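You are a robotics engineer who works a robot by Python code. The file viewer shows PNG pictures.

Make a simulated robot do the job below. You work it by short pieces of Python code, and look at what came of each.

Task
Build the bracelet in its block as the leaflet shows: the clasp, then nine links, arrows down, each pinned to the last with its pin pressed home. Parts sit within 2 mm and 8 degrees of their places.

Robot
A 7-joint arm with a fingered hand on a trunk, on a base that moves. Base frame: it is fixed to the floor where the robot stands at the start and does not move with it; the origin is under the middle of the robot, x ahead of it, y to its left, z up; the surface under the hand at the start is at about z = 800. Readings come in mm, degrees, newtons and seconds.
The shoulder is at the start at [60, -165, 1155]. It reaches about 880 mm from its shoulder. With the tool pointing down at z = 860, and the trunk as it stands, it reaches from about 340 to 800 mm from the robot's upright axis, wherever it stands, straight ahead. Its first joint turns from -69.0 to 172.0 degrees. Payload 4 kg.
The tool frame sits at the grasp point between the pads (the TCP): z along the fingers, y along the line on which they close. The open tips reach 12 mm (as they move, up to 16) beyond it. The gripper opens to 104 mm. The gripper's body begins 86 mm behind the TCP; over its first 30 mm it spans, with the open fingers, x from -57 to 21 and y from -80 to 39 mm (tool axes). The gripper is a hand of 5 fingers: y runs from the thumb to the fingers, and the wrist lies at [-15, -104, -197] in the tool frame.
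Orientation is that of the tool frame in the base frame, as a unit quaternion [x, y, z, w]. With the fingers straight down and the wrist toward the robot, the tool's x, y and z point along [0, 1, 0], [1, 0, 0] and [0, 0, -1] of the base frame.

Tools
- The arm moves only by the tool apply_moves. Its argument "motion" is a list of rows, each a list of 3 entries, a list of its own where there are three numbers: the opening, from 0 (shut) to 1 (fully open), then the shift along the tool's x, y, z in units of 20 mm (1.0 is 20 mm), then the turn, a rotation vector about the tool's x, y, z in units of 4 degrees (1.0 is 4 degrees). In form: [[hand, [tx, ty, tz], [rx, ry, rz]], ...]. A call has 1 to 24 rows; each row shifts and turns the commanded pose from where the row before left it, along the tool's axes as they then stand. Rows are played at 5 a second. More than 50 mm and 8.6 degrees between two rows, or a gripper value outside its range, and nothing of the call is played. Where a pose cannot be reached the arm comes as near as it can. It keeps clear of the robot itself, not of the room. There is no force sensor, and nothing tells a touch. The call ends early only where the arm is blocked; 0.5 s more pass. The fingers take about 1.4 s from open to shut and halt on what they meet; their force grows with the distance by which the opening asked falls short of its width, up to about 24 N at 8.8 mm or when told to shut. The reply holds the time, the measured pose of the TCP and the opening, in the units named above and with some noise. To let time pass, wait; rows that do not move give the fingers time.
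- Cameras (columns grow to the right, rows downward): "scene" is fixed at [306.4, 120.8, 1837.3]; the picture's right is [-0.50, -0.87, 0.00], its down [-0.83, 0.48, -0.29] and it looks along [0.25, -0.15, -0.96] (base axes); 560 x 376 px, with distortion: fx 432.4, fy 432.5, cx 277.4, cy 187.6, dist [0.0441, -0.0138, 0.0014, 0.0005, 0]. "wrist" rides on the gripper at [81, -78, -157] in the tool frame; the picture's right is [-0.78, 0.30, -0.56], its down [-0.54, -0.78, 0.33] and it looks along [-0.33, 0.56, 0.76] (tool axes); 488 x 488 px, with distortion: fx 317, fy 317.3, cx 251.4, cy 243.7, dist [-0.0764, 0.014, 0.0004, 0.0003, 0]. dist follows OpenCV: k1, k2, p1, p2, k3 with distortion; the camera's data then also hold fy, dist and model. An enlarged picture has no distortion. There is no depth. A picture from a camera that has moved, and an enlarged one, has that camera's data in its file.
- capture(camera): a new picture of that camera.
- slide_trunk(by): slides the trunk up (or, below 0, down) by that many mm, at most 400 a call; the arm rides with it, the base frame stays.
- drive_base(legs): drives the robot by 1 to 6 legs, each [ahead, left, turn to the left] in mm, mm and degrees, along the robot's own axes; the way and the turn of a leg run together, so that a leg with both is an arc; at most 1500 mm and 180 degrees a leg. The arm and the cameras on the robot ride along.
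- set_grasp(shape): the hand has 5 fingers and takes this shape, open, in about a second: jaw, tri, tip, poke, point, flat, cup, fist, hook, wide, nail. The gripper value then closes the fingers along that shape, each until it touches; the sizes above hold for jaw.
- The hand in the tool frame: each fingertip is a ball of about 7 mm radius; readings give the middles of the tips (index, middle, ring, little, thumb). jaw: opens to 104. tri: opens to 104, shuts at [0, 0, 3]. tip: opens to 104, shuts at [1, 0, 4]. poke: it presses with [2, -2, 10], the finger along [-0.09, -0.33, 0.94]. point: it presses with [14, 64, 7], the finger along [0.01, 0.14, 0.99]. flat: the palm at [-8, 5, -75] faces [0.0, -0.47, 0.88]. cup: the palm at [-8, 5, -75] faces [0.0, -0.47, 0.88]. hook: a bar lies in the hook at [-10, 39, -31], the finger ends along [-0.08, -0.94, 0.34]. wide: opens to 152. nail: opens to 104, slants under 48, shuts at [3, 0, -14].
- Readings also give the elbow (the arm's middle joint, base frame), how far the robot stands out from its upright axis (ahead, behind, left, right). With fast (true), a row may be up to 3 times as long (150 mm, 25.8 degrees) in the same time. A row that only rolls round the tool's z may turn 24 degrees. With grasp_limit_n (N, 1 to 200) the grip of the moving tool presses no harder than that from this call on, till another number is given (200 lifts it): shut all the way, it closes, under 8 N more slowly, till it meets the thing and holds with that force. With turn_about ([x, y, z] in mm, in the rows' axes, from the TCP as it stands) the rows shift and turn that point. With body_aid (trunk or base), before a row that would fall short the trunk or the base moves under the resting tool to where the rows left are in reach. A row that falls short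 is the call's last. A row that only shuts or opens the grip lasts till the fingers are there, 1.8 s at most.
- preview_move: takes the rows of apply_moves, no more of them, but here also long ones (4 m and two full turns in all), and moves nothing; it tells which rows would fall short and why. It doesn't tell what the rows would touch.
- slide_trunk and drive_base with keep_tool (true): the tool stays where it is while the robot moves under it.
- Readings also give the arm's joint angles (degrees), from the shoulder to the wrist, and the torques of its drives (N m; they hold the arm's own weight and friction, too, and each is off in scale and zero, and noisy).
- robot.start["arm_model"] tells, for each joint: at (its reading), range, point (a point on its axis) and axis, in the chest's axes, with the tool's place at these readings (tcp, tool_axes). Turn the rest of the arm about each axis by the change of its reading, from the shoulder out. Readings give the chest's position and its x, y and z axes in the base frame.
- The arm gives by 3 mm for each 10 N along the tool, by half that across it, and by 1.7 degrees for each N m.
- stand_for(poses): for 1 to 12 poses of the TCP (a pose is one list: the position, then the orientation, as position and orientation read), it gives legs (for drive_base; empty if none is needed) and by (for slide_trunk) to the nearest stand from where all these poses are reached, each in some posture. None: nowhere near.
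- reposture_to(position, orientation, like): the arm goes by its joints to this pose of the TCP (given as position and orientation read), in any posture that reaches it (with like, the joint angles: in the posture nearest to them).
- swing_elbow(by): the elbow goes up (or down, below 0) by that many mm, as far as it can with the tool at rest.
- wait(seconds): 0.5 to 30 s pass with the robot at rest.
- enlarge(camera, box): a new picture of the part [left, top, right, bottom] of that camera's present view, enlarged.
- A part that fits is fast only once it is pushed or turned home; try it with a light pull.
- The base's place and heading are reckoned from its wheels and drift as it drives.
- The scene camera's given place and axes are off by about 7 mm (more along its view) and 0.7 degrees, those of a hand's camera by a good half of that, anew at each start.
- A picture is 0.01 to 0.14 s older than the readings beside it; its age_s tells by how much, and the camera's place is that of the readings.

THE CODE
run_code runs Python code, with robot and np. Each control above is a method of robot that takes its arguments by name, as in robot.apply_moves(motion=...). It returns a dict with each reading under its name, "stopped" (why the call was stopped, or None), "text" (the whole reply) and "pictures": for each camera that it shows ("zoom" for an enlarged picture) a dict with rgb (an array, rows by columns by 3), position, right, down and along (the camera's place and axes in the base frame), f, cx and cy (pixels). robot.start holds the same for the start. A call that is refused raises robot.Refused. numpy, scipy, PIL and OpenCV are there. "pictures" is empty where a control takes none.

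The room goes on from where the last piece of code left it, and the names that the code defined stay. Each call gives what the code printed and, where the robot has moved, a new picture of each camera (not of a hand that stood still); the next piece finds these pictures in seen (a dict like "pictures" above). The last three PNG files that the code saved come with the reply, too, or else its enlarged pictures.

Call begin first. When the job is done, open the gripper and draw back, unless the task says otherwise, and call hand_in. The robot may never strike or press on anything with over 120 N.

Request:
begin()

```text
The code runs in /workdir/runs/start0.
t: 0.0
position: [363.4, -372.3, 1037.8]
orientation: [0.707, 0.707, 0.001, -0.001]
grip_width: 103.6
shape: jaw
fingertips: [[6.4, 57.8, 3.0], [-10.8, 59.3, 4.1], [-27.8, 58.8, -0.7], [-43.4, 56.8, -18.8], [0.0, -59.1, 1.5]]
joint angles: [32.5, 130.5, -38.9, 131.5, 103.1, -33.8, 21.1]
joint torques: [2.88, 9.91, 3.69, -3.52, -0.21, 0.56, -0.04]
elbow: [-38.7, -431.6, 1341.2]
trunk travel left (down, up): [-650.0, 260.0]
robot x, y, heading: [-2.3, -3.9, -0.5]
stands out: [440.0, 240.0, 240.0, 510.0]
chest position: [0.5, -2.8, 1155.3]
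chest axes: [[1.0, 0.0, -0.0004], [0.0, 1.0, 0.0036], [0.0004, -0.0036, 1.0]]
at 0 s; pictures: scene, wrist
```

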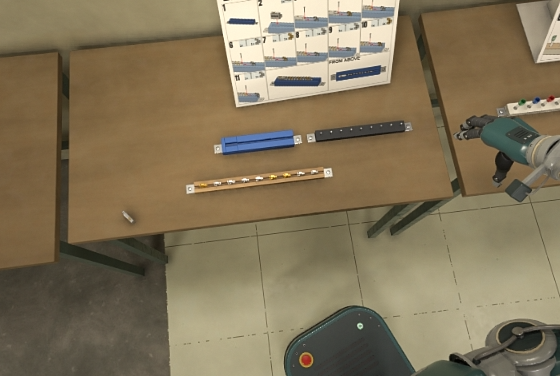

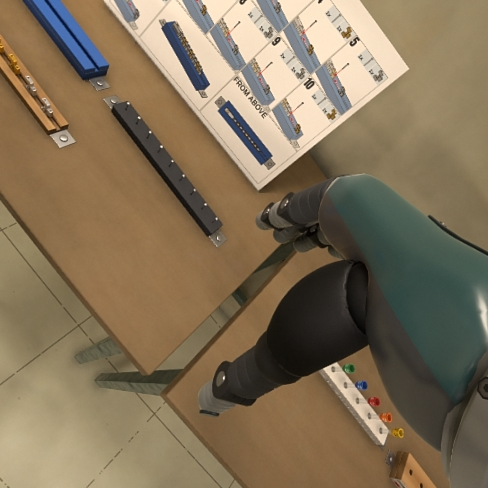

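```python
import json
print({k:(v if k!='pictures' else list(v)) for k,v in robot.start.items()})
for c,p in robot.start['pictures'].items():
    print(c,{k:v for k,v in p.items() if k!='rgb'})
r=robot.enlarge(camera='scene',box=[210,0,410,110])
r=robot.enlarge(camera='scene',box=[180,115,340,205])
r=robot.enlarge(camera='scene',box=[295,105,425,155])
```

```text
{'stopped': None, 'text': 't: 0.0\nposition: [363.4, -372.3, 1037.8]\norientation: [0.707, 0.707, 0.001, -0.001]\ngrip_width: 103.6\nshape: jaw\nfingertips: [[6.4, 57.8, 3.0], [-10.8, 59.3, 4.1], [-27.8, 58.8, -0.7], [-43.4, 56.8, -18.8], [0.0, -59.1, 1.5]]\njoint angles: [32.5, 130.5, -38.9, 131.5, 103.1, -33.8, 21.1]\njoint torques: [2.88, 9.91, 3.69, -3.52, -0.21, 0.56, -0.04]\nelbow: [-38.7, -431.6, 1341.2]\ntrunk travel left (down, up): [-650.0, 260.0]\nrobot x, y, heading: [-2.3, -3.9, -0.5]\nstands out: [440.0, 240.0, 240.0, 510.0]\nchest position: [0.5, -2.8, 1155.3]\nchest axes: [[1.0, 0.0, -0.0004], [0.0, 1.0, 0.0036], [0.0004, -0.0036, 1.0]]', 't': 0.0, 'position': [363.4, -372.3, 1037.8], 'orientation': [0.707, 0.707, 0.001, -0.001], 'grip_width': 103.6, 'shape': 'jaw', 'fingertips': [[6.4, 57.8, 3.0], [-10.8, 59.3, 4.1], [-27.8, 58.8, -0.7], [-43.4, 56.8, -18.8], [0.0, -59.1, 1.5]], 'joint angles': [32.5, 130.5, -38.9, 131.5, 103.1, -33.8, 21.1], 'joint torques': [2.88, 9.91, 3.69, -3.52, -0.21, 0.56, -0.04], 'elbow': [-38.7, -431.6, 1341.2], 'trunk travel left (down, up)': [-650.0, 260.0], 'robot x, y, heading': [-2.3, -3.9, -0.5], 'stands out': [440.0, 240.0, 240.0, 510.0], 'chest position': [0.5, -2.8, 1155.3], 'chest axes': [[1.0, 0.0, -0.0004], [0.0, 1.0, 0.0036], [0.0004, -0.0036, 1.0]], 'pictures': ['scene', 'wrist'], 'arm_model': {'at': [32.54, 130.47, -38.9, 131.55, 103.13, -33.85, 21.09],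 'range': [[-66.0, 170.0], [-23.0, 147.0], [-147.0, 147.0], [2.0, 144.0], [-164.0, 164.0], [-115.0, 115.0], [-172.0, 172.0]], 'point': [[59.5, -90.9, 0.3], [59.5, -160.9, 0.5], [23.9, -238.3, 56.6], [-41.0, -427.0, 187.8], [59.5, -423.5, 160.2], [258.7, -380.3, 83.8], [291.8, -380.6, 39.9]], 'axis': [[0.0, -1.0, 0.0036], [-0.8428, -0.0019, -0.5383], [-0.3494, -0.7588, 0.5497], [0.2105, 0.5081, 0.8352], [0.915, 0.1983, -0.3513], [0.2873, -0.9317, 0.2223], [0.6022, -0.0048, -0.7983]], 'slides': [False, False, False, False, False, False, False], 'tcp': [363.2, -366.5, -113.5], 'tool_axes': [[-0.0001, 1.0, -0.0061], [1.0, 0.0001, 0.0005], [0.0005, -0.0061, -1.0]]}}
scene {'position': array([ 306.4,  120.8, 1837.3]), 'right': array([-0.4983, -0.867 ,  0.    ]), 'down': array([-0.8291,  0.4765, -0.2924]), 'along': array([ 0.2535, -0.1457, -0.9563]), 'f': 432.4, 'cx': 277.4, 'cy': 187.6, 'fy': 432.5, 'dist': array([ 0.0441, -0.0138,  0.0014,  0.0005,  0.    ]), 'model': 'radial', 'age_s': 0.104}
wrist {'position': array([ 285.6, -292.5, 1197.2]), 'right': array([ 0.2966, -0.7765,  0.5559]), 'down': array([-0.777 , -0.5347, -0.3321]), 'along': array([ 0.5552, -0.3334, -0.7619]), 'f': 317.0, 'cx': 251.4, 'cy': 243.7, 'fy': 317.3, 'dist': array([-0.0764,  0.014 ,  0.0004,  0.0003,  0.    ]), 'model': 'radial', 'age_s': 0.098}
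at 0 s; pictures: 002_zoom.png, 003_zoom.png, 004_zoom.png
```

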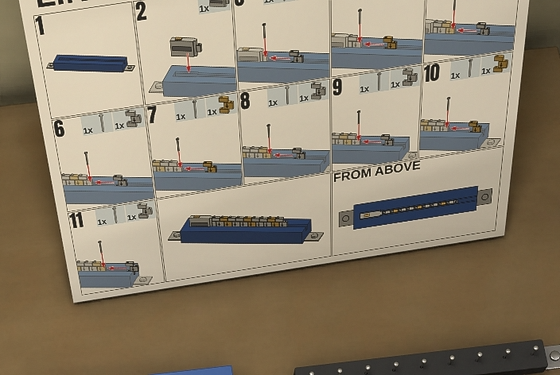

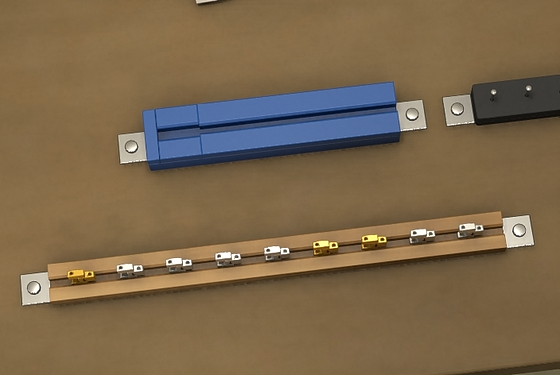

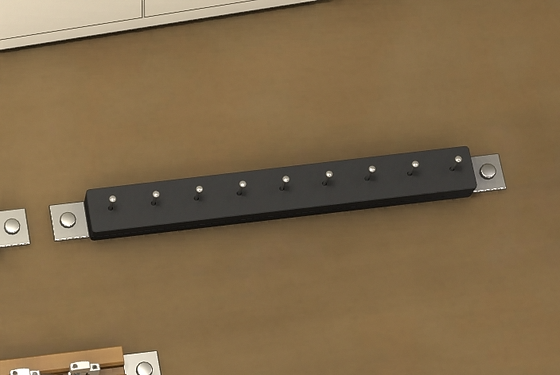

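```python
r=robot.enlarge(camera='scene',box=[102,198,152,232])
r=robot.enlarge(camera='scene',box=[215,0,315,67])
r=robot.enlarge(camera='scene',box=[305,0,405,67])
```

```text
at 0 s; pictures: 005_zoom.png, 006_zoom.png, 007_zoom.png
```

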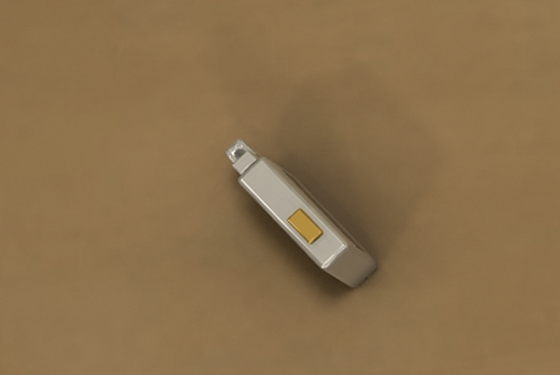

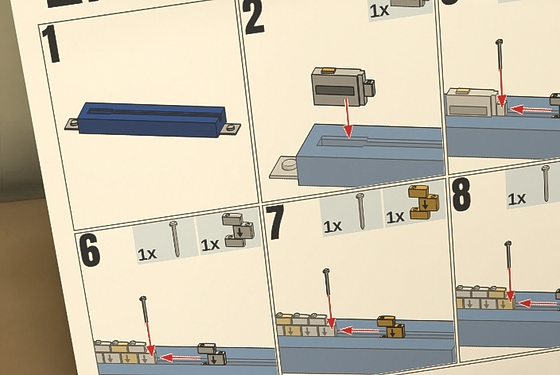

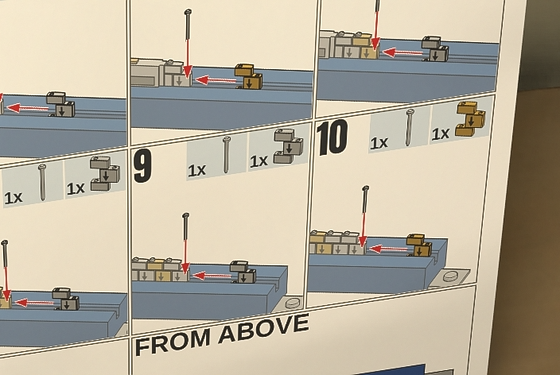

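```python
r=robot.enlarge(camera='scene',box=[230,45,330,112])
r=robot.enlarge(camera='scene',box=[310,35,400,95])
r=robot.enlarge(camera='wrist',box=[200,0,410,210])
```

```text
at 0 s; pictures: 008_zoom.png, 009_zoom.png, 010_zoom.png
```

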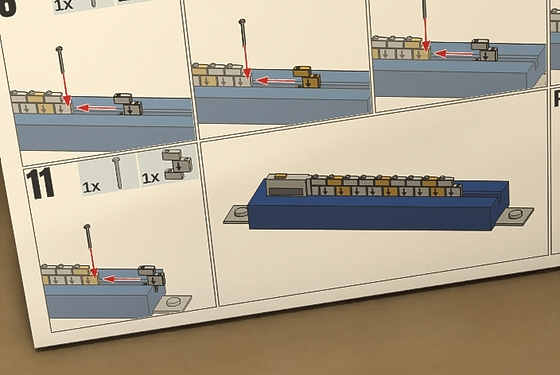

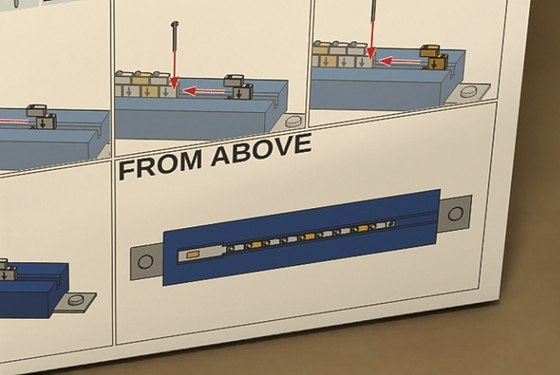

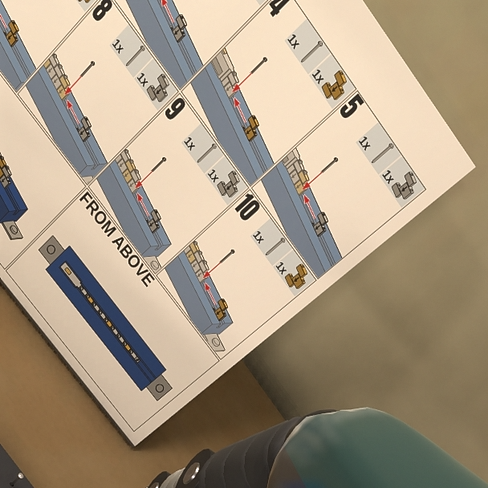

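```python
r=robot.enlarge(camera='scene',box=[185,160,265,205])
r=robot.enlarge(camera='scene',box=[255,155,335,200])
r=robot.enlarge(camera='scene',box=[210,115,305,170])
```

```text
at 0 s; pictures: 011_zoom.png, 012_zoom.png, 013_zoom.png
```

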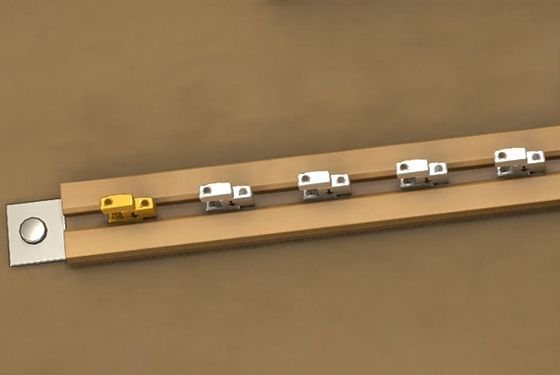

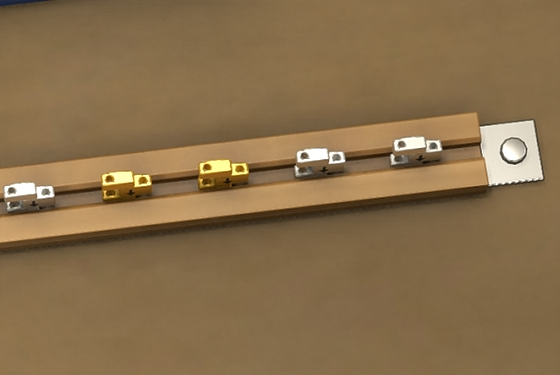

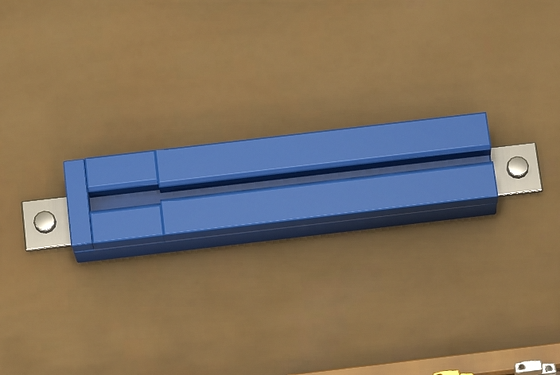

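```python
import cv2, time
from scipy.spatial.transform import Rotation as Rot
from PIL import Image
np.set_printoptions(precision=2, suppress=True, linewidth=150)
def K_of(p):
    return np.array([[p['f'],0,p['cx']],[0,p.get('fy',p['f']),p['cy']],[0,0,1.]])
def ray(p,u,v):
    d=p.get('dist',None)
    if d is not None and np.any(d):
        xy=cv2.undistortPointsIter(np.array([[[u,v]]],float),K_of(p),np.array(d,float),None,None,(3,100,1e-10))[0,0]
    else:
        xy=np.array([(u-p['cx'])/p['f'],(v-p['cy'])/p.get('fy',p['f'])])
    r=xy[0]*np.array(p['right'])+xy[1]*np.array(p['down'])+np.array(p['along'])
    return np.array(p['position'],float), r/np.linalg.norm(r)
def onz(p,u,v,z):
    o,r=ray(p,u,v); return o+r*(z-o[2])/r[2]
def proj(p,X):
    X=np.atleast_2d(np.array(X,float))-p['position']
    c=np.stack([X@p['right'],X@p['down'],X@p['along']],1)
    d=p.get('dist',None)
    d=np.zeros(5) if d is None else np.array(d,float)
    uv,_=cv2.projectPoints(c,np.zeros(3),np.zeros(3),K_of(p),d)
    return uv[:,0,:]
S0=robot.start['pictures']['scene']; W0=robot.start['pictures']['wrist']
for n,(u,v,z) in dict(clasp=(127,215,810),trayL=(189.6,188.2,803),trayR=(328.3,173,803),blkL=(217.5,149,803),blkR=(297.8,140,803),pinL=(310.8,138.4,803),pinR=(408.3,128.4,803),tFL=(68,242,800),tFR=(452,197,800),tBL=(70,50,800),leafL=(236,107,800),leafR=(390,83,800)).items():
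    print(n,onz(S0,u,v,z))
for n,(u,v,z) in dict(trayR=(63,138,803),blkR=(99,84,803),pinL=(111,101,803),pinR=(218,238,803),tFR=(148,374,800),leafR=(258,190,800)).items():
    print('w',n,onz(W0,u,v,z))
print(r['pictures']['zoom'].keys(), {k:v for k,v in r['pictures']['zoom'].items() if k!='rgb'})
print(robot.start['text'])
```

```text
clasp [700.44 315.1  810.  ]
trayL [688.5  154.01 803.  ]
trayR [ 549.96 -167.46  803.  ]
blkL [747.21  44.98 803.  ]
blkR [ 665.93 -146.71  803.  ]
pinL [ 653.   -178.17  803.  ]
pinR [ 550.7  -411.83  803.  ]
tFL [713.47 464.98 800.  ]
tFR [ 345.27 -399.75  800.  ]
tBL [1207.86  259.41  800.  ]
leafL [830.33 -53.44 800.  ]
leafR [ 685.89 -447.2   800.  ]
w trayR [ 540.87 -161.12  803.  ]
w blkR [ 655.87 -140.52  803.  ]
w pinL [ 642.49 -169.19  803.  ]
w pinR [ 545.91 -409.56  803.  ]
w tFR [ 333.39 -401.77  800.  ]
w leafR [ 682.37 -440.68  800.  ]
dict_keys(['position', 'right', 'down', 'along', 'f', 'cx', 'cy', 'age_s', 'rgb']) {'position': array([ 306.4,  120.8, 1837.3]), 'right': array([-0.5 , -0.87,  0.  ]), 'down': array([-0.83,  0.48, -0.29]), 'along': array([ 0.25, -0.15, -0.96]), 'f': 2552.1, 'cx': 397.2, 'cy': 453.8, 'age_s': 0.104}
t: 0.0
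position: [363.4, -372.3, 1037.8]
orientation: [0.707, 0.707, 0.001, -0.001]
grip_width: 103.6
shape: jaw
fingertips: [[6.4, 57.8, 3.0], [-10.8, 59.3, 4.1], [-27.8, 58.8, -0.7], [-43.4, 56.8, -18.8], [0.0, -59.1, 1.5]]
joint angles: [32.5, 130.5, -38.9, 131.5, 103.1, -33.8, 21.1]
joint torques: [2.88, 9.91, 3.69, -3.52, -0.21, 0.56, -0.04]
elbow: [-38.7, -431.6, 1341.2]
trunk travel left (down, up): [-650.0, 260.0]
robot x, y, heading: [-2.3, -3.9, -0.5]
stands out: [440.0, 240.0, 240.0, 510.0]
chest position: [0.5, -2.8, 1155.3]
chest axes: [[1.0, 0.0, -0.0004], [0.0, 1.0, 0.0036], [0.0004, -0.0036, 1.0]]
at 0 s; pictures: none, as the robot has not moved
```

```python
TH=np.radians(-23.0)
A=np.array([np.cos(TH),np.sin(TH),0]); L=np.array([-np.sin(TH),np.cos(TH),0]); Z=np.array([0,0,1.])
TB=np.stack([A,L,Z],1)  # table -> base
def T2B(p): return TB@np.array(p,float)
def B2T(p): return TB.T@np.array(p,float)
Rdown=np.stack([L,A,-Z],1)
print(Rot.from_matrix(Rdown).as_quat())
for n,(u,v,z) in dict(clasp=(127,215,810),trayL=(189.6,188.2,803),trayR=(328.3,173,803),blkL=(217.5,149,803),blkR=(297.8,140,803),pinL=(310.8,138.4,803),pinR=(408.3,128.4,803),tFL=(68,242,800),tFR=(452,197,800),tBL=(70,50,800),leafL=(236,107,800),leafR=(390,83,800)).items():
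    print(n,B2T(onz(S0,u,v,z)))
q=list(Rot.from_matrix(Rdown).as_quat())
poses=[list(T2B(p))+q for p in [(521,564,820),(573,400,820),(573,70,820),(670,320,850),(670,-150,850)]]
print(robot.stand_for(poses=[[float(x) for x in p] for p in poses]))
print([m for m in dir(robot) if not m.startswith('_')])
```

```text
[0.83 0.55 0.   0.  ]
clasp [521.64 563.74 810.  ]
trayL [573.59 410.79 803.  ]
trayR [571.68  60.74 803.  ]
blkL [670.24 333.36 803.  ]
blkR [670.32 125.15 803.  ]
pinL [670.71  91.15 803.  ]
pinR [ 667.84 -163.91  803.  ]
tFL [475.07 706.79 800.  ]
tFR [ 474.01 -233.07  800.  ]
tBL [1010.48  710.74  800.  ]
leafL [785.2  275.24 800.  ]
leafR [ 806.1  -143.65  800.  ]
{'stopped': None, 'text': 'legs: [[150.0, 150.0, 0.0]]\nby: -100.0', 'legs': [[150.0, 150.0, 0.0]], 'by': -100.0, 'pictures': {}}
['Refused', 'start']
at 0 s; pictures: scene, wrist
```

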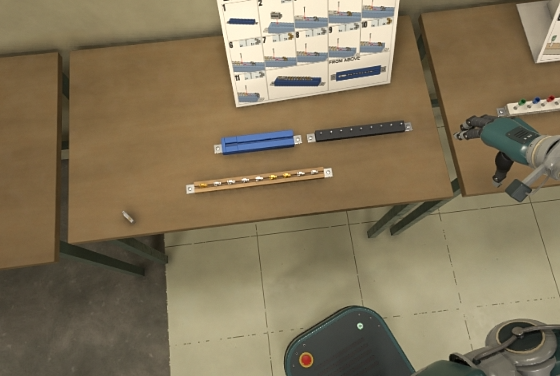

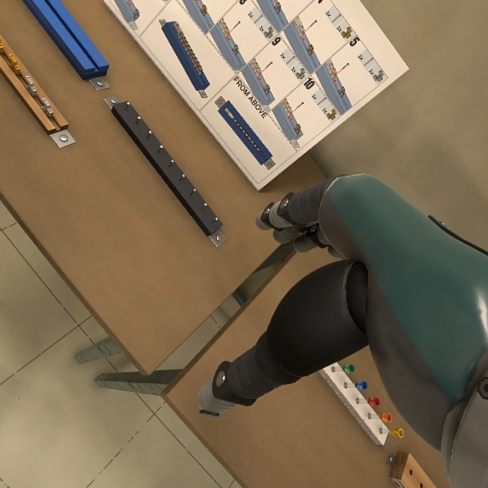

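```python
r=robot.drive_base(legs=[[0,0,-22.5],[80,330,0]])
print(r['text'])
```

```text
t: 3.8
position: [389.7, -221.6, 1038.9]
orientation: [0.832, 0.555, 0.001, 0.0]
grip_width: 103.6
shape: jaw
fingertips: [[6.4, 57.8, 3.0], [-10.8, 59.3, 4.1], [-27.8, 58.8, -0.7], [-43.4, 56.8, -18.8], [0.0, -59.1, 1.5]]
joint angles: [32.5, 130.4, -38.9, 131.6, 103.1, -33.8, 21.1]
joint torques: [2.64, 10.01, 3.43, -3.53, -0.18, 0.53, -0.12]
elbow: [-4.5, -119.0, 1340.9]
trunk travel left (down, up): [-650.0, 260.0]
robot x, y, heading: [200.0, 260.8, -22.6]
stands out: [440.0, 240.0, 240.0, 510.0]
chest position: [196.2, 260.0, 1155.3]
chest axes: [[0.9236, -0.3833, -0.0005], [0.3833, 0.9236, 0.0033], [-0.0008, -0.0032, 1.0]]
at 4 s; pictures: scene, wrist
```

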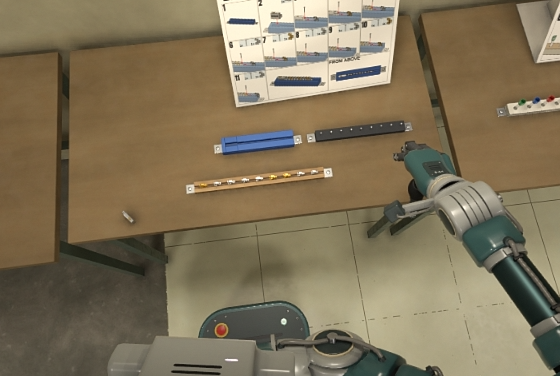

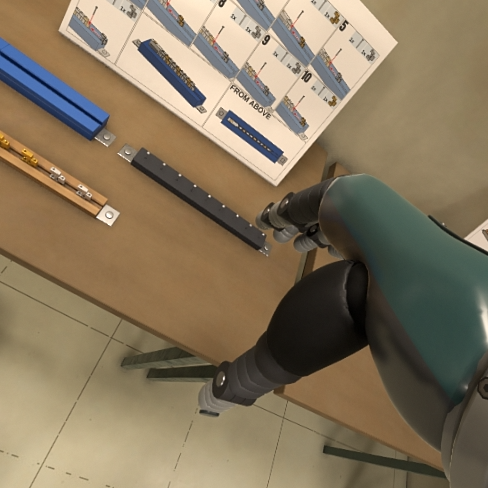

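```python
import pickle, os
ST={'r':r,'grip':1.0}
LOG=[]
def upd(r):
    if 'position' in r: ST['r']=r
    return r
def pose(r=None):
    r=r or ST['r']
    return np.array(r['position'],float), Rot.from_quat(r['orientation']).as_matrix()
def rows_between(p0,R0,p1,R1,g,step=30.,astep=6.):
    dp=p1-p0; rv=Rot.from_matrix(R0.T@R1).as_rotvec()
    n=max(1,int(np.ceil(max(np.linalg.norm(dp)/step,np.degrees(np.linalg.norm(rv))/astep)-1e-9)))
    rows=[];Rc=R0.copy()
    for i in range(n):
        rows.append([float(g),[float(x) for x in Rc.T@dp/n/20],[float(x) for x in np.degrees(rv)/n/4]])
        Rc=Rc@Rot.from_rotvec(rv/n).as_matrix()
    return rows
def play(rows,**kw):
    for i in range(0,len(rows),24):
        r=upd(robot.apply_moves(motion=rows[i:i+24],**kw))
        if r['stopped']:
            print('STOPPED',r['stopped']); break
    ST['grip']=rows[-1][0]
    return r
def grip(g,n=1,**kw):
    return play([[float(g),[0,0,0],[0,0,0]]]*n,**kw)
def show(r=None):
    r=r or ST['r']; p,R=pose(r)
    print('t',r['t'],'T',B2T(p),'rv',np.degrees(Rot.from_matrix(TB.T@R@Rdown.T@TB).as_rotvec()),'w',r['grip_width'],'tips',r['fingertips'][0],r['fingertips'][4],'stop',r['stopped'])
r=upd(robot.set_grasp(shape='tip')); print(r['text'])
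for g in [0.5,0.3,0.2,0.1,0.05,0.0]:
    r=grip(g); show(); print(r['fingertips'])
print(r['text']); print(list(r['pictures']))
```

```text
t: 4.7
position: [389.8, -221.5, 1038.7]
orientation: [0.832, 0.555, 0.001, 0.0]
grip_width: 97.6
shape: tip
fingertips: [[-0.8, 58.1, 2.3], [-8.8, -3.5, -42.5], [-25.3, -7.7, -50.3], [-35.3, -8.6, -55.5], [0.0, -59.1, 1.5]]
joint angles: [32.6, 130.4, -39.0, 131.6, 103.1, -33.8, 21.1]
joint torques: [2.79, 10.26, 3.57, -3.51, -0.21, 0.51, -0.02]
elbow: [-4.3, -118.2, 1340.0]
trunk travel left (down, up): [-650.0, 260.0]
robot x, y, heading: [200.3, 261.2, -22.6]
stands out: [431.0, 240.0, 240.0, 511.0]
chest position: [196.3, 260.1, 1155.3]
chest axes: [[0.9236, -0.3833, -0.0004], [0.3833, 0.9236, 0.0036], [-0.001, -0.0035, 1.0]]
t 7.0 T [ 445.52  -49.67 1039.7 ] rv [ 0.1  -0.06  0.41] w 52.2 tips [0.5, 32.4, 4.4] [0.9, -34.2, 2.9] stop None
[[0.5, 32.4, 4.4], [-8.3, -2.9, -46.5], [-24.4, -7.2, -55.7], [-36.3, -8.3, -60.4], [0.9, -34.2, 2.9]]
t 8.3 T [ 445.48  -49.58 1039.7 ] rv [ 0.1  -0.06  0.41] w 29.2 tips [0.6, 18.6, 2.9] [-0.9, -18.3, 2.5] stop None
[[0.6, 18.6, 2.9], [-9.1, -4.0, -46.8], [-24.4, -7.2, -55.7], [-37.3, -8.2, -62.3], [-0.9, -18.3, 2.5]]
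t 9.2 T [ 445.48  -49.58 1039.7 ] rv [ 0.1  -0.06  0.41] w 18.3 tips [0.8, 12.2, 3.0] [1.2, -12.6, 2.4] stop None
[[0.8, 12.2, 3.0], [-9.2, -4.0, -47.9], [-24.4, -7.2, -55.7], [-35.9, -8.5, -62.5], [1.2, -12.6, 2.4]]
t 10.5 T [ 445.48  -49.58 1039.7 ] rv [ 0.1  -0.06  0.41] w 11.3 tips [1.2, 11.3, 3.8] [-0.6, -11.9, 1.4] stop None
[[1.2, 11.3, 3.8], [-8.4, -3.9, -47.7], [-24.4, -7.2, -55.7], [-35.9, -8.5, -62.5], [-0.6, -11.9, 1.4]]
t 12.4 T [ 445.48  -49.58 1039.7 ] rv [ 0.1  -0.06  0.41] w 5.7 tips [0.8, 7.3, 3.0] [-0.5, -5.5, 2.1] stop None
[[0.8, 7.3, 3.0], [-8.2, -2.6, -47.7], [-24.4, -7.2, -55.7], [-35.8, -7.5, -63.0], [-0.5, -5.5, 2.1]]
t 13.3 T [ 445.48  -49.58 1039.7 ] rv [ 0.1  -0.06  0.41] w 0.1 tips [1.9, 4.6, 4.1] [-1.4, -3.5, 2.4] stop None
[[1.9, 4.6, 4.1], [-7.6, -3.6, -50.1], [-23.5, -6.6, -57.9], [-36.4, -8.1, -64.0], [-1.4, -3.5, 2.4]]
t: 13.3
position: [390.7, -219.7, 1039.7]
orientation: [0.832, 0.555, 0.001, 0.0]
grip_width: 0.1
shape: tip
fingertips: [[1.9, 4.6, 4.1], [-7.6, -3.6, -50.1], [-23.5, -6.6, -57.9], [-36.4, -8.1, -64.0], [-1.4, -3.5, 2.4]]
joint angles: [32.6, 130.5, -38.9, 131.7, 103.2, -33.9, 21.1]
joint torques: [2.58, 10.08, 3.52, -3.34, -0.21, 0.52, -0.01]
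elbow: [-4.3, -118.2, 1340.0]
joints allow a turn about the tool's z of: [160.0, -120.0]
trunk travel left (down, up): [-650.0, 260.0]
robot x, y, heading: [200.2, 261.2, -22.6]
stands out: [406.0, 240.0, 240.0, 510.0]
chest position: [196.3, 260.0, 1155.3]
chest axes: [[0.9236, -0.3833, -0.0004], [0.3833, 0.9236, 0.0036], [-0.001, -0.0035, 1.0]]
[]
at 13 s; pictures: scene, wrist
```

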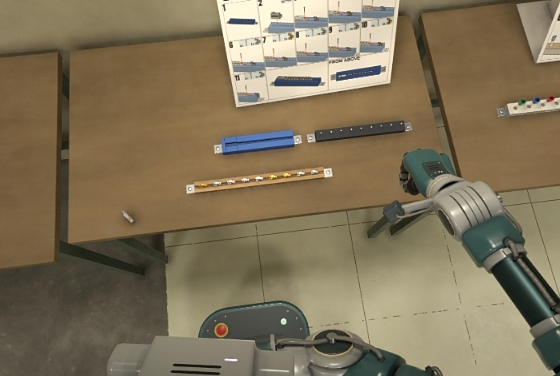

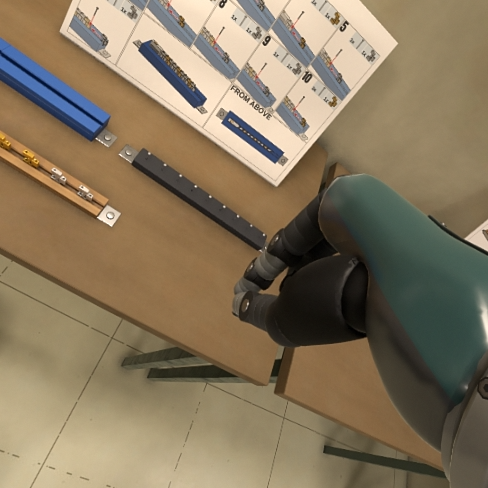

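```python
def zoom(cam,box):
    r=robot.enlarge(camera=cam,box=[int(round(b)) for b in box]); return r['pictures']['zoom']
def save(name,img):
    Image.fromarray(np.ascontiguousarray(img)).save(name)
z1=zoom('wrist',[200,250,282,332])
grip(0.15); show()
z2=zoom('wrist',[200,250,282,332])
print({k:v for k,v in z2.items() if k!='rgb'})
p,R=pose()
print(proj(z2,p), R.T@(z2['position']-p))
```

```text
t 14.5 T [ 445.48  -49.58 1039.7 ] rv [ 0.1  -0.06  0.41] w 15.2 tips [-0.7, 15.5, 4.0] [0.4, -14.7, 3.1] stop None
{'position': array([ 349.7, -115.7, 1197.1]), 'right': array([-0.03, -0.83,  0.55]), 'down': array([-0.92, -0.19, -0.33]), 'along': array([ 0.38, -0.52, -0.76]), 'f': 1873.0, 'cx': 305.9, 'cy': -37.0, 'age_s': 0.09}
[[289.96 303.4 ]] [  80.54  -77.63 -157.35]
at 14 s; pictures: scene, wrist, 026_zoom.png, 028_zoom.png
```

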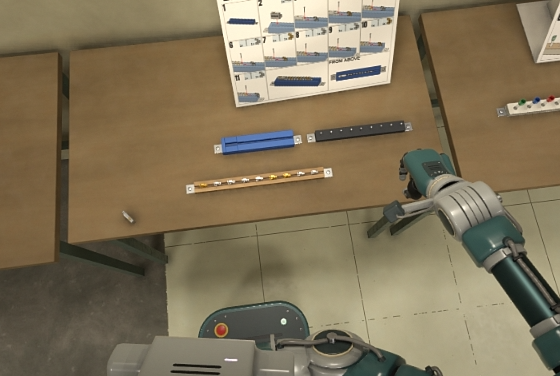

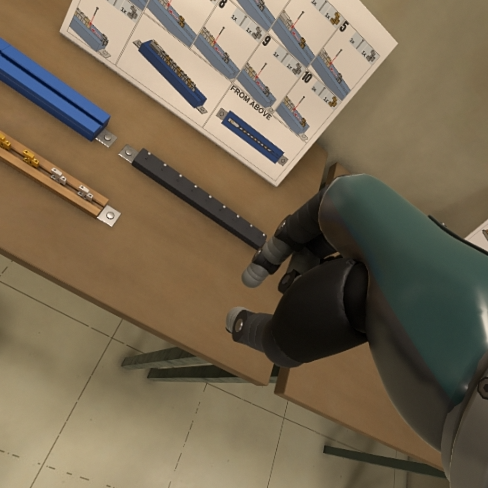

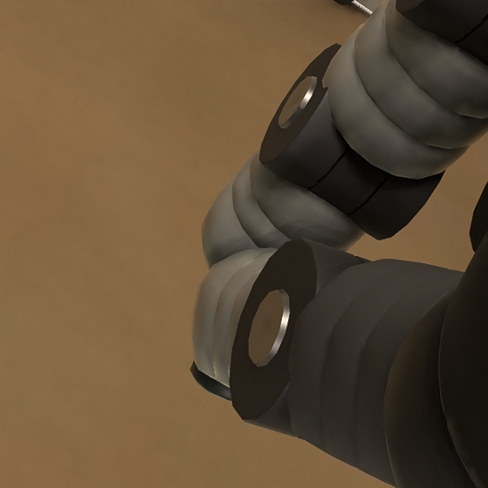

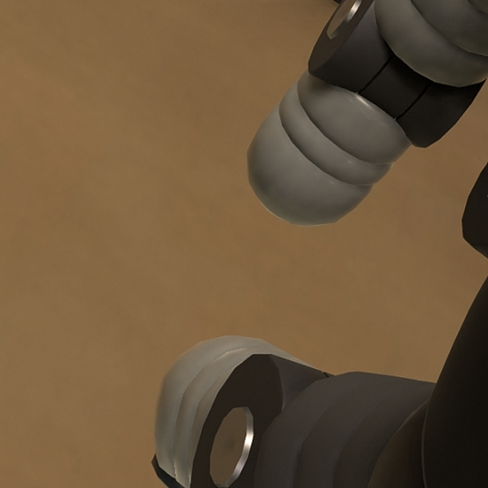

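```python
def RT(rv=(0,0,0)):
    # tool orientation: Rdown turned by rotvec (deg) given in table axes
    return TB@Rot.from_rotvec(np.radians(rv)).as_matrix()@TB.T@Rdown
def goto(pT,R=None,g=None,step=30.,astep=6.,quiet=False,**kw):
    p0,R0=pose()
    R=Rdown if R is None else R
    g=ST['grip'] if g is None else g
    r=play(rows_between(p0,R0,T2B(pT),R,g,step,astep),**kw)
    if not quiet: show()
    return r
def cap(cam='wrist'):
    return robot.capture(camera=cam)['pictures'][cam]
r=goto([560,200,1000]); print(r['text'])
```

```text
t 17.0 T [560.46 199.88 997.3 ] rv [-0.06  0.32 -0.1 ] w 14.9 tips [-0.7, 15.5, 4.0] [0.4, -14.7, 3.1] stop None
t: 17.0
position: [594.0, -35.0, 997.3]
orientation: [0.834, 0.551, -0.002, -0.002]
grip_width: 14.9
shape: tip
fingertips: [[-0.7, 15.5, 4.0], [-8.0, -4.7, -47.1], [-24.5, -7.0, -54.5], [-37.8, -7.9, -62.4], [0.4, -14.7, 3.1]]
joint angles: [-40.4, 137.0, 40.8, 129.5, 69.4, -53.9, 89.5]
joint torques: [15.07, 3.69, 3.26, -3.19, -0.58, 0.1, -0.03]
elbow: [268.3, -184.2, 1339.7]
joints allow a turn about the tool's z of: [60.0, -160.0]
trunk travel left (down, up): [-650.0, 260.0]
robot x, y, heading: [200.2, 261.2, -22.6]
stands out: [522.0, 240.0, 240.0, 469.0]
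chest position: [199.0, 260.2, 1155.3]
chest axes: [[0.9236, -0.3834, -0.0018], [0.3834, 0.9236, 0.0027], [0.0006, -0.0032, 1.0]]
at 17 s; pictures: scene, wrist
```

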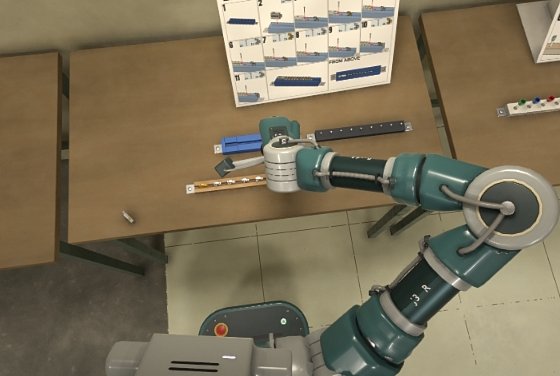

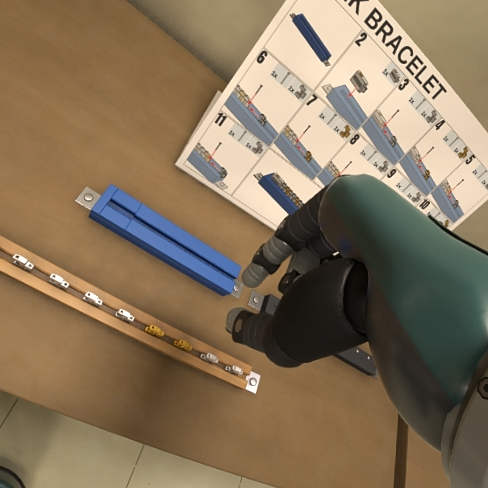

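```python
def rotimg(img,deg):
    return np.array(Image.fromarray(img).rotate(deg,resample=Image.BICUBIC,expand=True))
z=zoom('wrist',[315,30,415,130]); save('a.png',rotimg(z['rgb'],40))
z=zoom('wrist',[350,70,450,170]); save('b.png',rotimg(z['rgb'],40))
z=zoom('wrist',[300,0,488,188]); save('c.png',rotimg(z['rgb'],40))
```

```text
at 17 s; pictures: a.png, b.png, c.png
```

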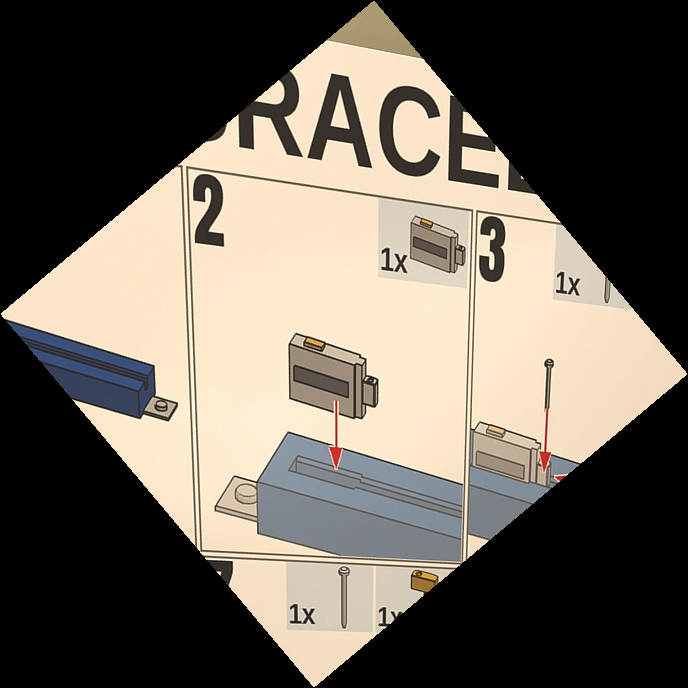

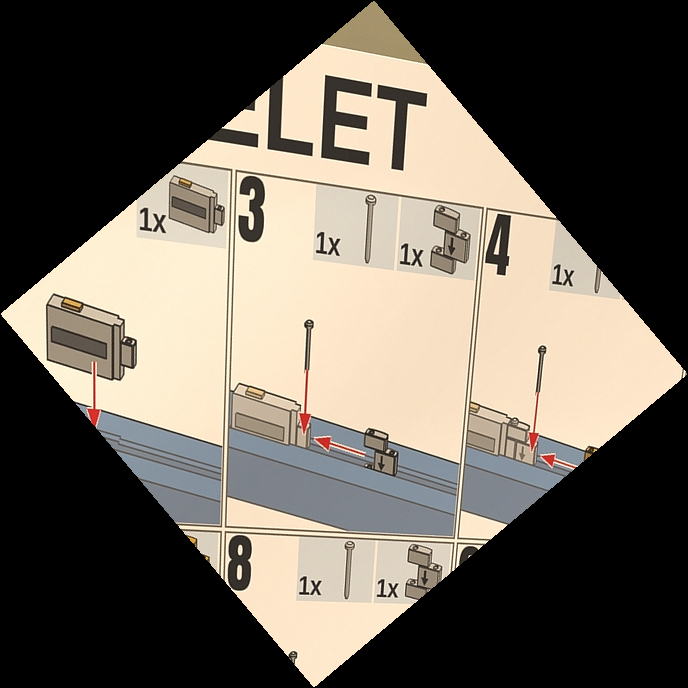

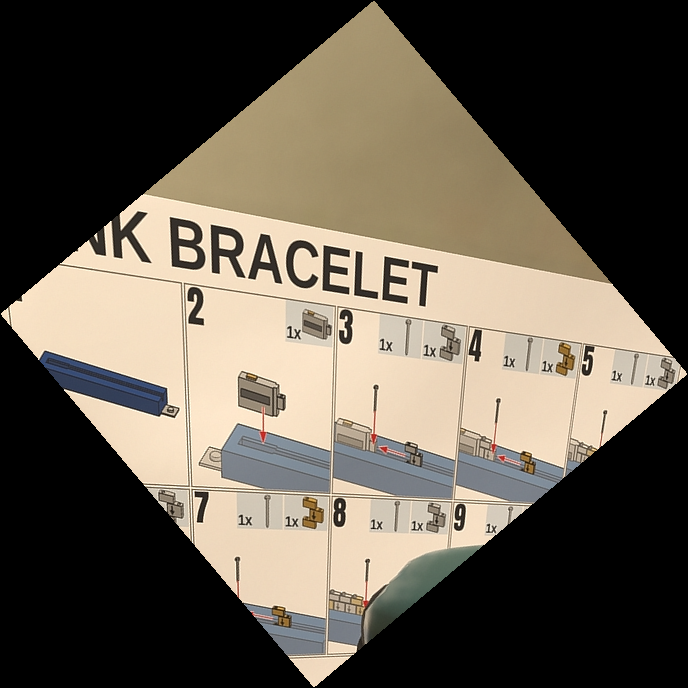

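```python
PICS=[]
W=cap()
def wristcam():
    # nominal wrist camera from last capture
    return cap('wrist')
def snap(pT,box=82,cam='wrist',base=None):
    b=base if base is not None else cap(cam)
    u,v=proj(b,T2B(pT))[0]
    H,Wd=b['rgb'].shape[:2]
    bw=box; bh=box*H/Wd
    l=min(max(u-bw/2,0),Wd-bw); t=min(max(v-bh/2,0),H-bh)
    z=zoom(cam,[l,t,l+bw,t+bh]); z['tool']=pose(); z['cam']=cam
    PICS.append(z); z['id']=len(PICS)-1
    return z
def upright(z,size=None,scale=1.0,center=None):
    # re-render in a virtual camera looking at the picture centre with world z up
    H,Wd=z['rgb'].shape[:2]
    o,d=ray(z,Wd/2,H/2)
    if center is not None:
        d=T2B(center)-o; d/=np.linalg.norm(d)
    rt=np.cross(d,Z); rt/=np.linalg.norm(rt); dn=np.cross(d,rt)
    size=size or (Wd,H); f=z['f']*scale
    v=dict(position=o,right=rt,down=dn,along=d,f=f,cx=size[0]/2,cy=size[1]/2)
    Rv=np.stack([rt,dn,d]); Rz=np.stack([z['right'],z['down'],z['along']])
    Hm=K_of(z)@Rz@Rv.T@np.linalg.inv(K_of(v))
    v['rgb']=cv2.warpPerspective(z['rgb'],Hm,size,flags=cv2.INTER_CUBIC|cv2.WARP_INVERSE_MAP)
    return v
goto([500,200,900])
b=cap()
zs=[snap([573,l,815],box=120,base=b) for l in (350,280,210)]
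for i,z in enumerate(zs): save(f'z{i}.png',upright(z,size=(700,500))['rgb'])
```

```text
t 18.4 T [501.58 200.63 901.5 ] rv [ 0.03 -0.16 -0.16] w 14.9 tips [-0.7, 15.5, 4.0] [0.4, -14.7, 3.1] stop None
at 18 s; pictures: scene, wrist, z0.png, z1.png, z2.png
```

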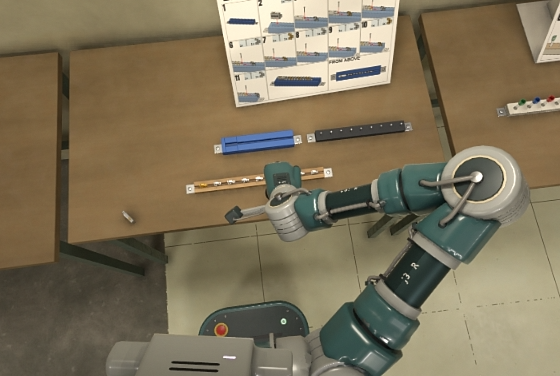

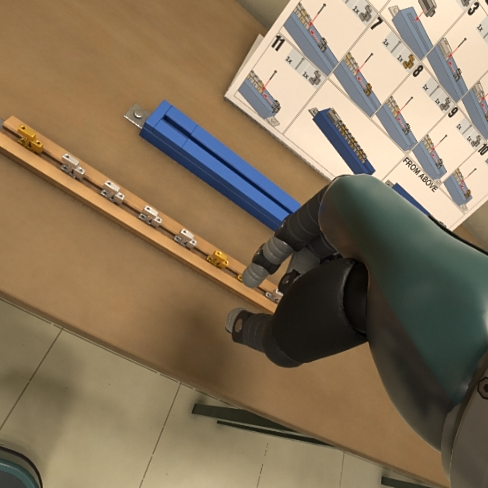

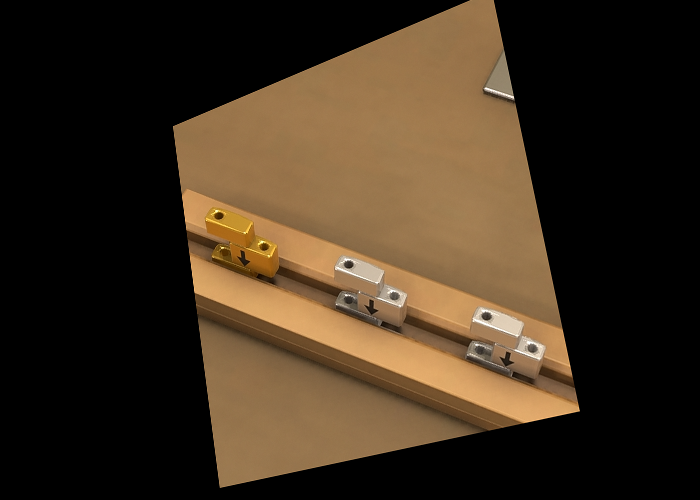

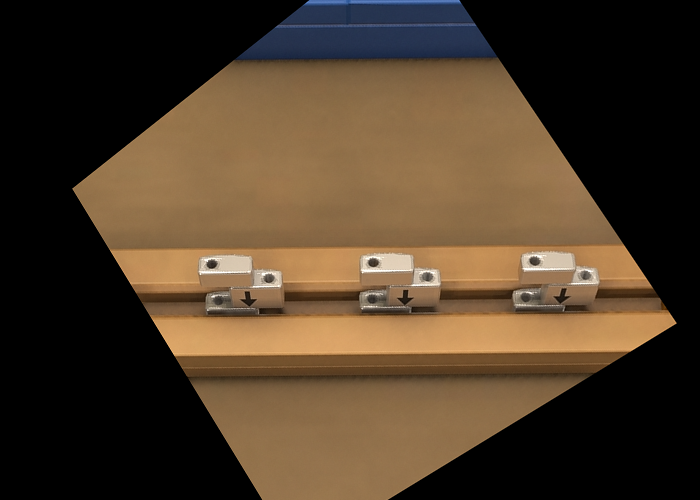

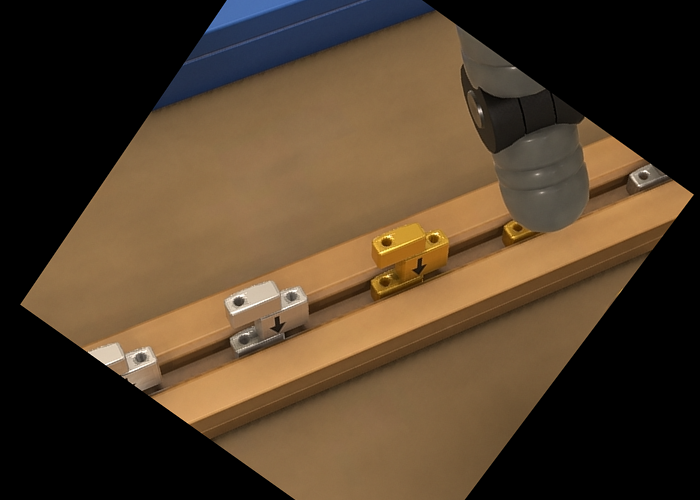

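```python
CAL=[]
def tiles():
    out=[]
    for (l,t) in [(0,0),(163,0),(325,0),(0,163),(130,130),(0,325)]:
        out.append(zoom('wrist',[l,t,l+163,t+163]))
    return out
def calshot():
    CAL.append(dict(tiles=tiles(),r={k:v for k,v in ST['r'].items() if k!='pictures'}))
t0=time.time()
calshot(); print(time.time()-t0)
plan=[((560,100,920),(0,0,0)),((600,60,930),(0,0,25)),((600,160,930),(0,0,-25)),((600,120,940),(0,-20,0)),((560,120,940),(15,0,0)),((600,120,940),(-18,0,0))]
for p,rv in plan:
    goto(p,RT(rv)); upd(robot.wait(seconds=0.5)); calshot(); print(ST['r']['joint angles'])
print(time.time()-t0)
```

```text
3.104675769805908
t 20.1 T [560.3  100.95 918.2 ] rv [-0.06 -0.1   0.57] w 14.9 tips [-0.7, 15.5, 4.0] [0.4, -14.7, 3.1] stop None
[-42.1, 122.2, 24.3, 128.7, 51.1, -45.0, 84.1]
t 22.2 T [600.78  58.82 930.3 ] rv [ 0.16  0.03 24.94] w 14.9 tips [-0.7, 15.5, 4.0] [0.4, -14.7, 3.1] stop None
[-34.5, 126.1, 10.6, 112.9, 96.9, -17.4, 17.7]
t 25.1 T [600.07 161.83 931.5 ] rv [  0.13   0.19 -25.06] w 14.9 tips [-0.7, 15.5, 4.0] [0.4, -14.7, 3.1] stop None
[-52.3, 142.8, 38.7, 121.3, 62.9, -62.9, 114.0]
t 27.2 T [598.68 118.01 938.5 ] rv [ -0.19 -19.9    0.31] w 14.9 tips [-0.7, 15.5, 4.0] [0.4, -14.7, 3.1] stop None
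[-48.8, 121.9, 27.1, 132.8, 17.2, -52.8, 108.1]
t 29.2 T [559.2  119.39 941.1 ] rv [15.24  0.11  0.28] w 14.9 tips [-0.7, 15.5, 4.0] [0.4, -14.7, 3.1] stop None
[-30.7, 124.9, 11.1, 127.3, 56.5, -24.6, 88.9]
t 31.4 T [600.99 121.27 939.5 ] rv [-18.16  -0.12  -0.29] w 14.9 tips [-0.7, 15.5, 4.0] [0.4, -14.7, 3.1] stop None
[-47.3, 142.5, 31.8, 122.3, 57.8, -58.1, 86.1]
30.22189950942993
at 32 s; pictures: scene, wrist, 093_zoom.png, 094_zoom.png, 095_zoom.png
```

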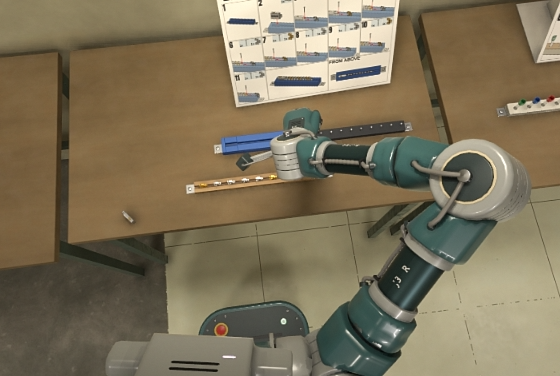

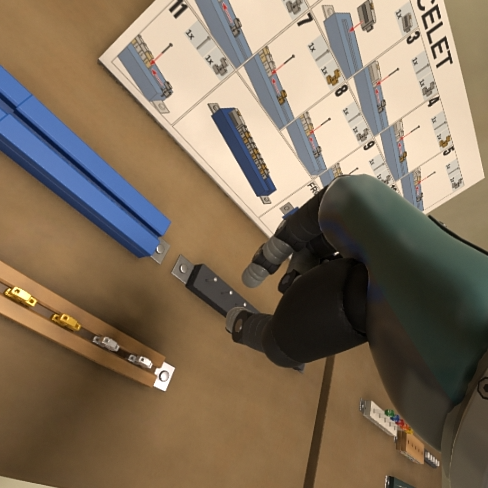

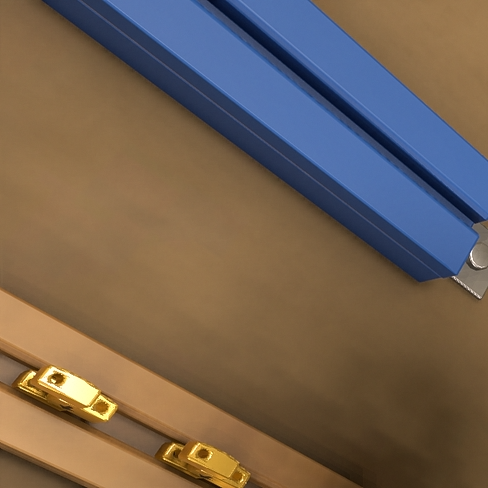

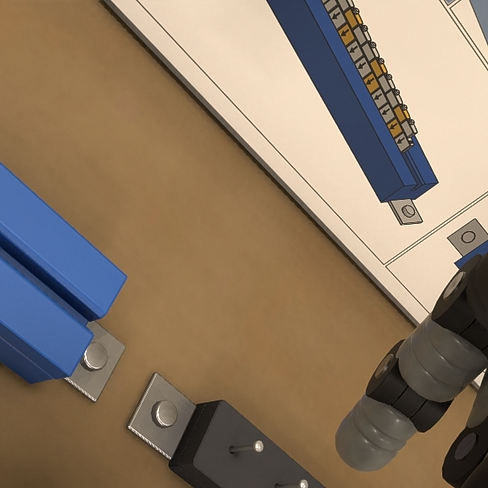

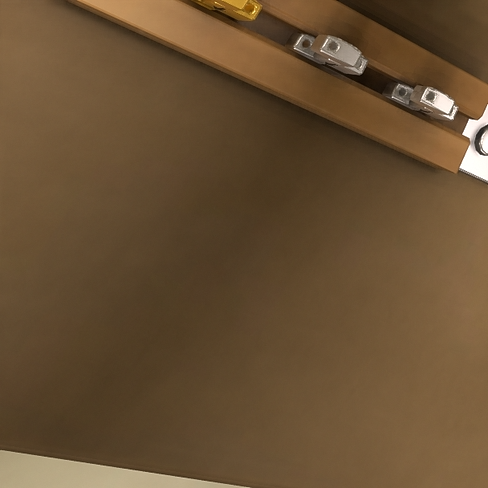

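```python
plan=[((600,140,950),(0,18,0)),((580,40,950),(0,0,45)),((620,140,950),(10,-10,-15)),((600,250,950),(0,0,0)),((600,120,930),(0,0,0))]
for p,rv in plan:
    goto(p,RT(rv)); upd(robot.wait(seconds=0.5)); calshot(); print(ST['r']['joint angles'])
def rel(dT,g=None,n=1,quiet=False,**kw):
    p0,R0=pose(); g=ST['grip'] if g is None else g
    d=R0.T@T2B(dT)/20/n
    r=play([[float(g),[float(x) for x in d],[0,0,0]]]*n,**kw)
    if not quiet: show()
    return r
for d in [(0,0,0),(0,0,0),(1,0,0),(1,0,0),(0,1,0),(0,1,0),(0,0,-1),(0,0,-1),(-2,-2,2)]:
    rel(d); calshot()
print(len(CAL))
```

```text
t 33.3 T [599.96 140.6  950.7 ] rv [ 0.23 18.06  0.12] w 14.9 tips [-0.7, 15.5, 4.0] [0.4, -14.7, 3.1] stop None
[-50.8, 134.9, 40.5, 108.2, 93.9, -52.9, 56.0]
t 35.9 T [579.82  38.84 949.2 ] rv [-0.1  -0.36 44.86] w 14.9 tips [-0.7, 15.5, 4.0] [0.4, -14.7, 3.1] stop None
[-50.2, 103.9, 42.7, 107.8, 109.9, -44.4, -23.9]
t 39.1 T [619.81 139.9  952.  ] rv [ 10.32 -10.29 -14.77] w 14.9 tips [-0.7, 15.5, 4.0] [0.4, -14.7, 3.1] stop None
[-52.9, 125.3, 39.4, 125.6, 41.9, -53.4, 109.7]
t 40.8 T [600.76 248.49 948.5 ] rv [-0.29  0.19 -0.41] w 14.9 tips [-0.7, 15.5, 4.0] [0.4, -14.7, 3.1] stop None
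[-55.3, 146.2, 47.4, 120.4, 62.5, -55.2, 96.8]
t 42.7 T [599.09 120.13 930.7 ] rv [-0.03 -0.25  0.25] w 14.9 tips [-0.7, 15.5, 4.0] [0.4, -14.7, 3.1] stop None
[-50.5, 125.7, 36.1, 121.8, 57.1, -47.4, 80.3]
t 43.4 T [599.26 120.75 930.6 ] rv [-0.03 -0.25  0.16] w 14.9 tips [-0.7, 15.5, 4.0] [0.4, -14.7, 3.1] stop None
t 43.7 T [599.26 120.75 930.6 ] rv [-0.03 -0.25  0.16] w 14.9 tips [-0.7, 15.5, 4.0] [0.4, -14.7, 3.1] stop None
t 44.2 T [600.74 119.31 931.1 ] rv [-0.03 -0.25  0.16] w 14.9 tips [-0.7, 15.5, 4.0] [0.4, -14.7, 3.1] stop None
t 44.8 T [602.76 120.93 930.  ] rv [-0.13 -0.19  0.16] w 14.9 tips [-0.7, 15.5, 4.0] [0.4, -14.7, 3.1] stop None
t 45.1 T [601.33 122.28 930.4 ] rv [-0.13 -0.19  0.16] w 14.9 tips [-0.7, 15.5, 4.0] [0.4, -14.7, 3.1] stop None
t 45.5 T [601.67 122.75 931.6 ] rv [-0.09 -0.35  0.16] w 14.9 tips [-0.7, 15.5, 4.0] [0.4, -14.7, 3.1] stop None
t 46.2 T [602.61 122.82 928.2 ] rv [-0.03 -0.25  0.16] w 14.9 tips [-0.7, 15.5, 4.0] [0.4, -14.7, 3.1] stop None
t 46.6 T [601.84 121.84 927.2 ] rv [-0.03 -0.25  0.16] w 14.9 tips [-0.7, 15.5, 4.0] [0.4, -14.7, 3.1] stop None
t 47.3 T [599.88 121.34 930.6 ] rv [-0.03 -0.25  0.16] w 14.9 tips [-0.7, 15.5, 4.0] [0.4, -14.7, 3.1] stop None
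21
at 47 s; pictures: scene, wrist, 197_zoom.png, 198_zoom.png, 199_zoom.png
```

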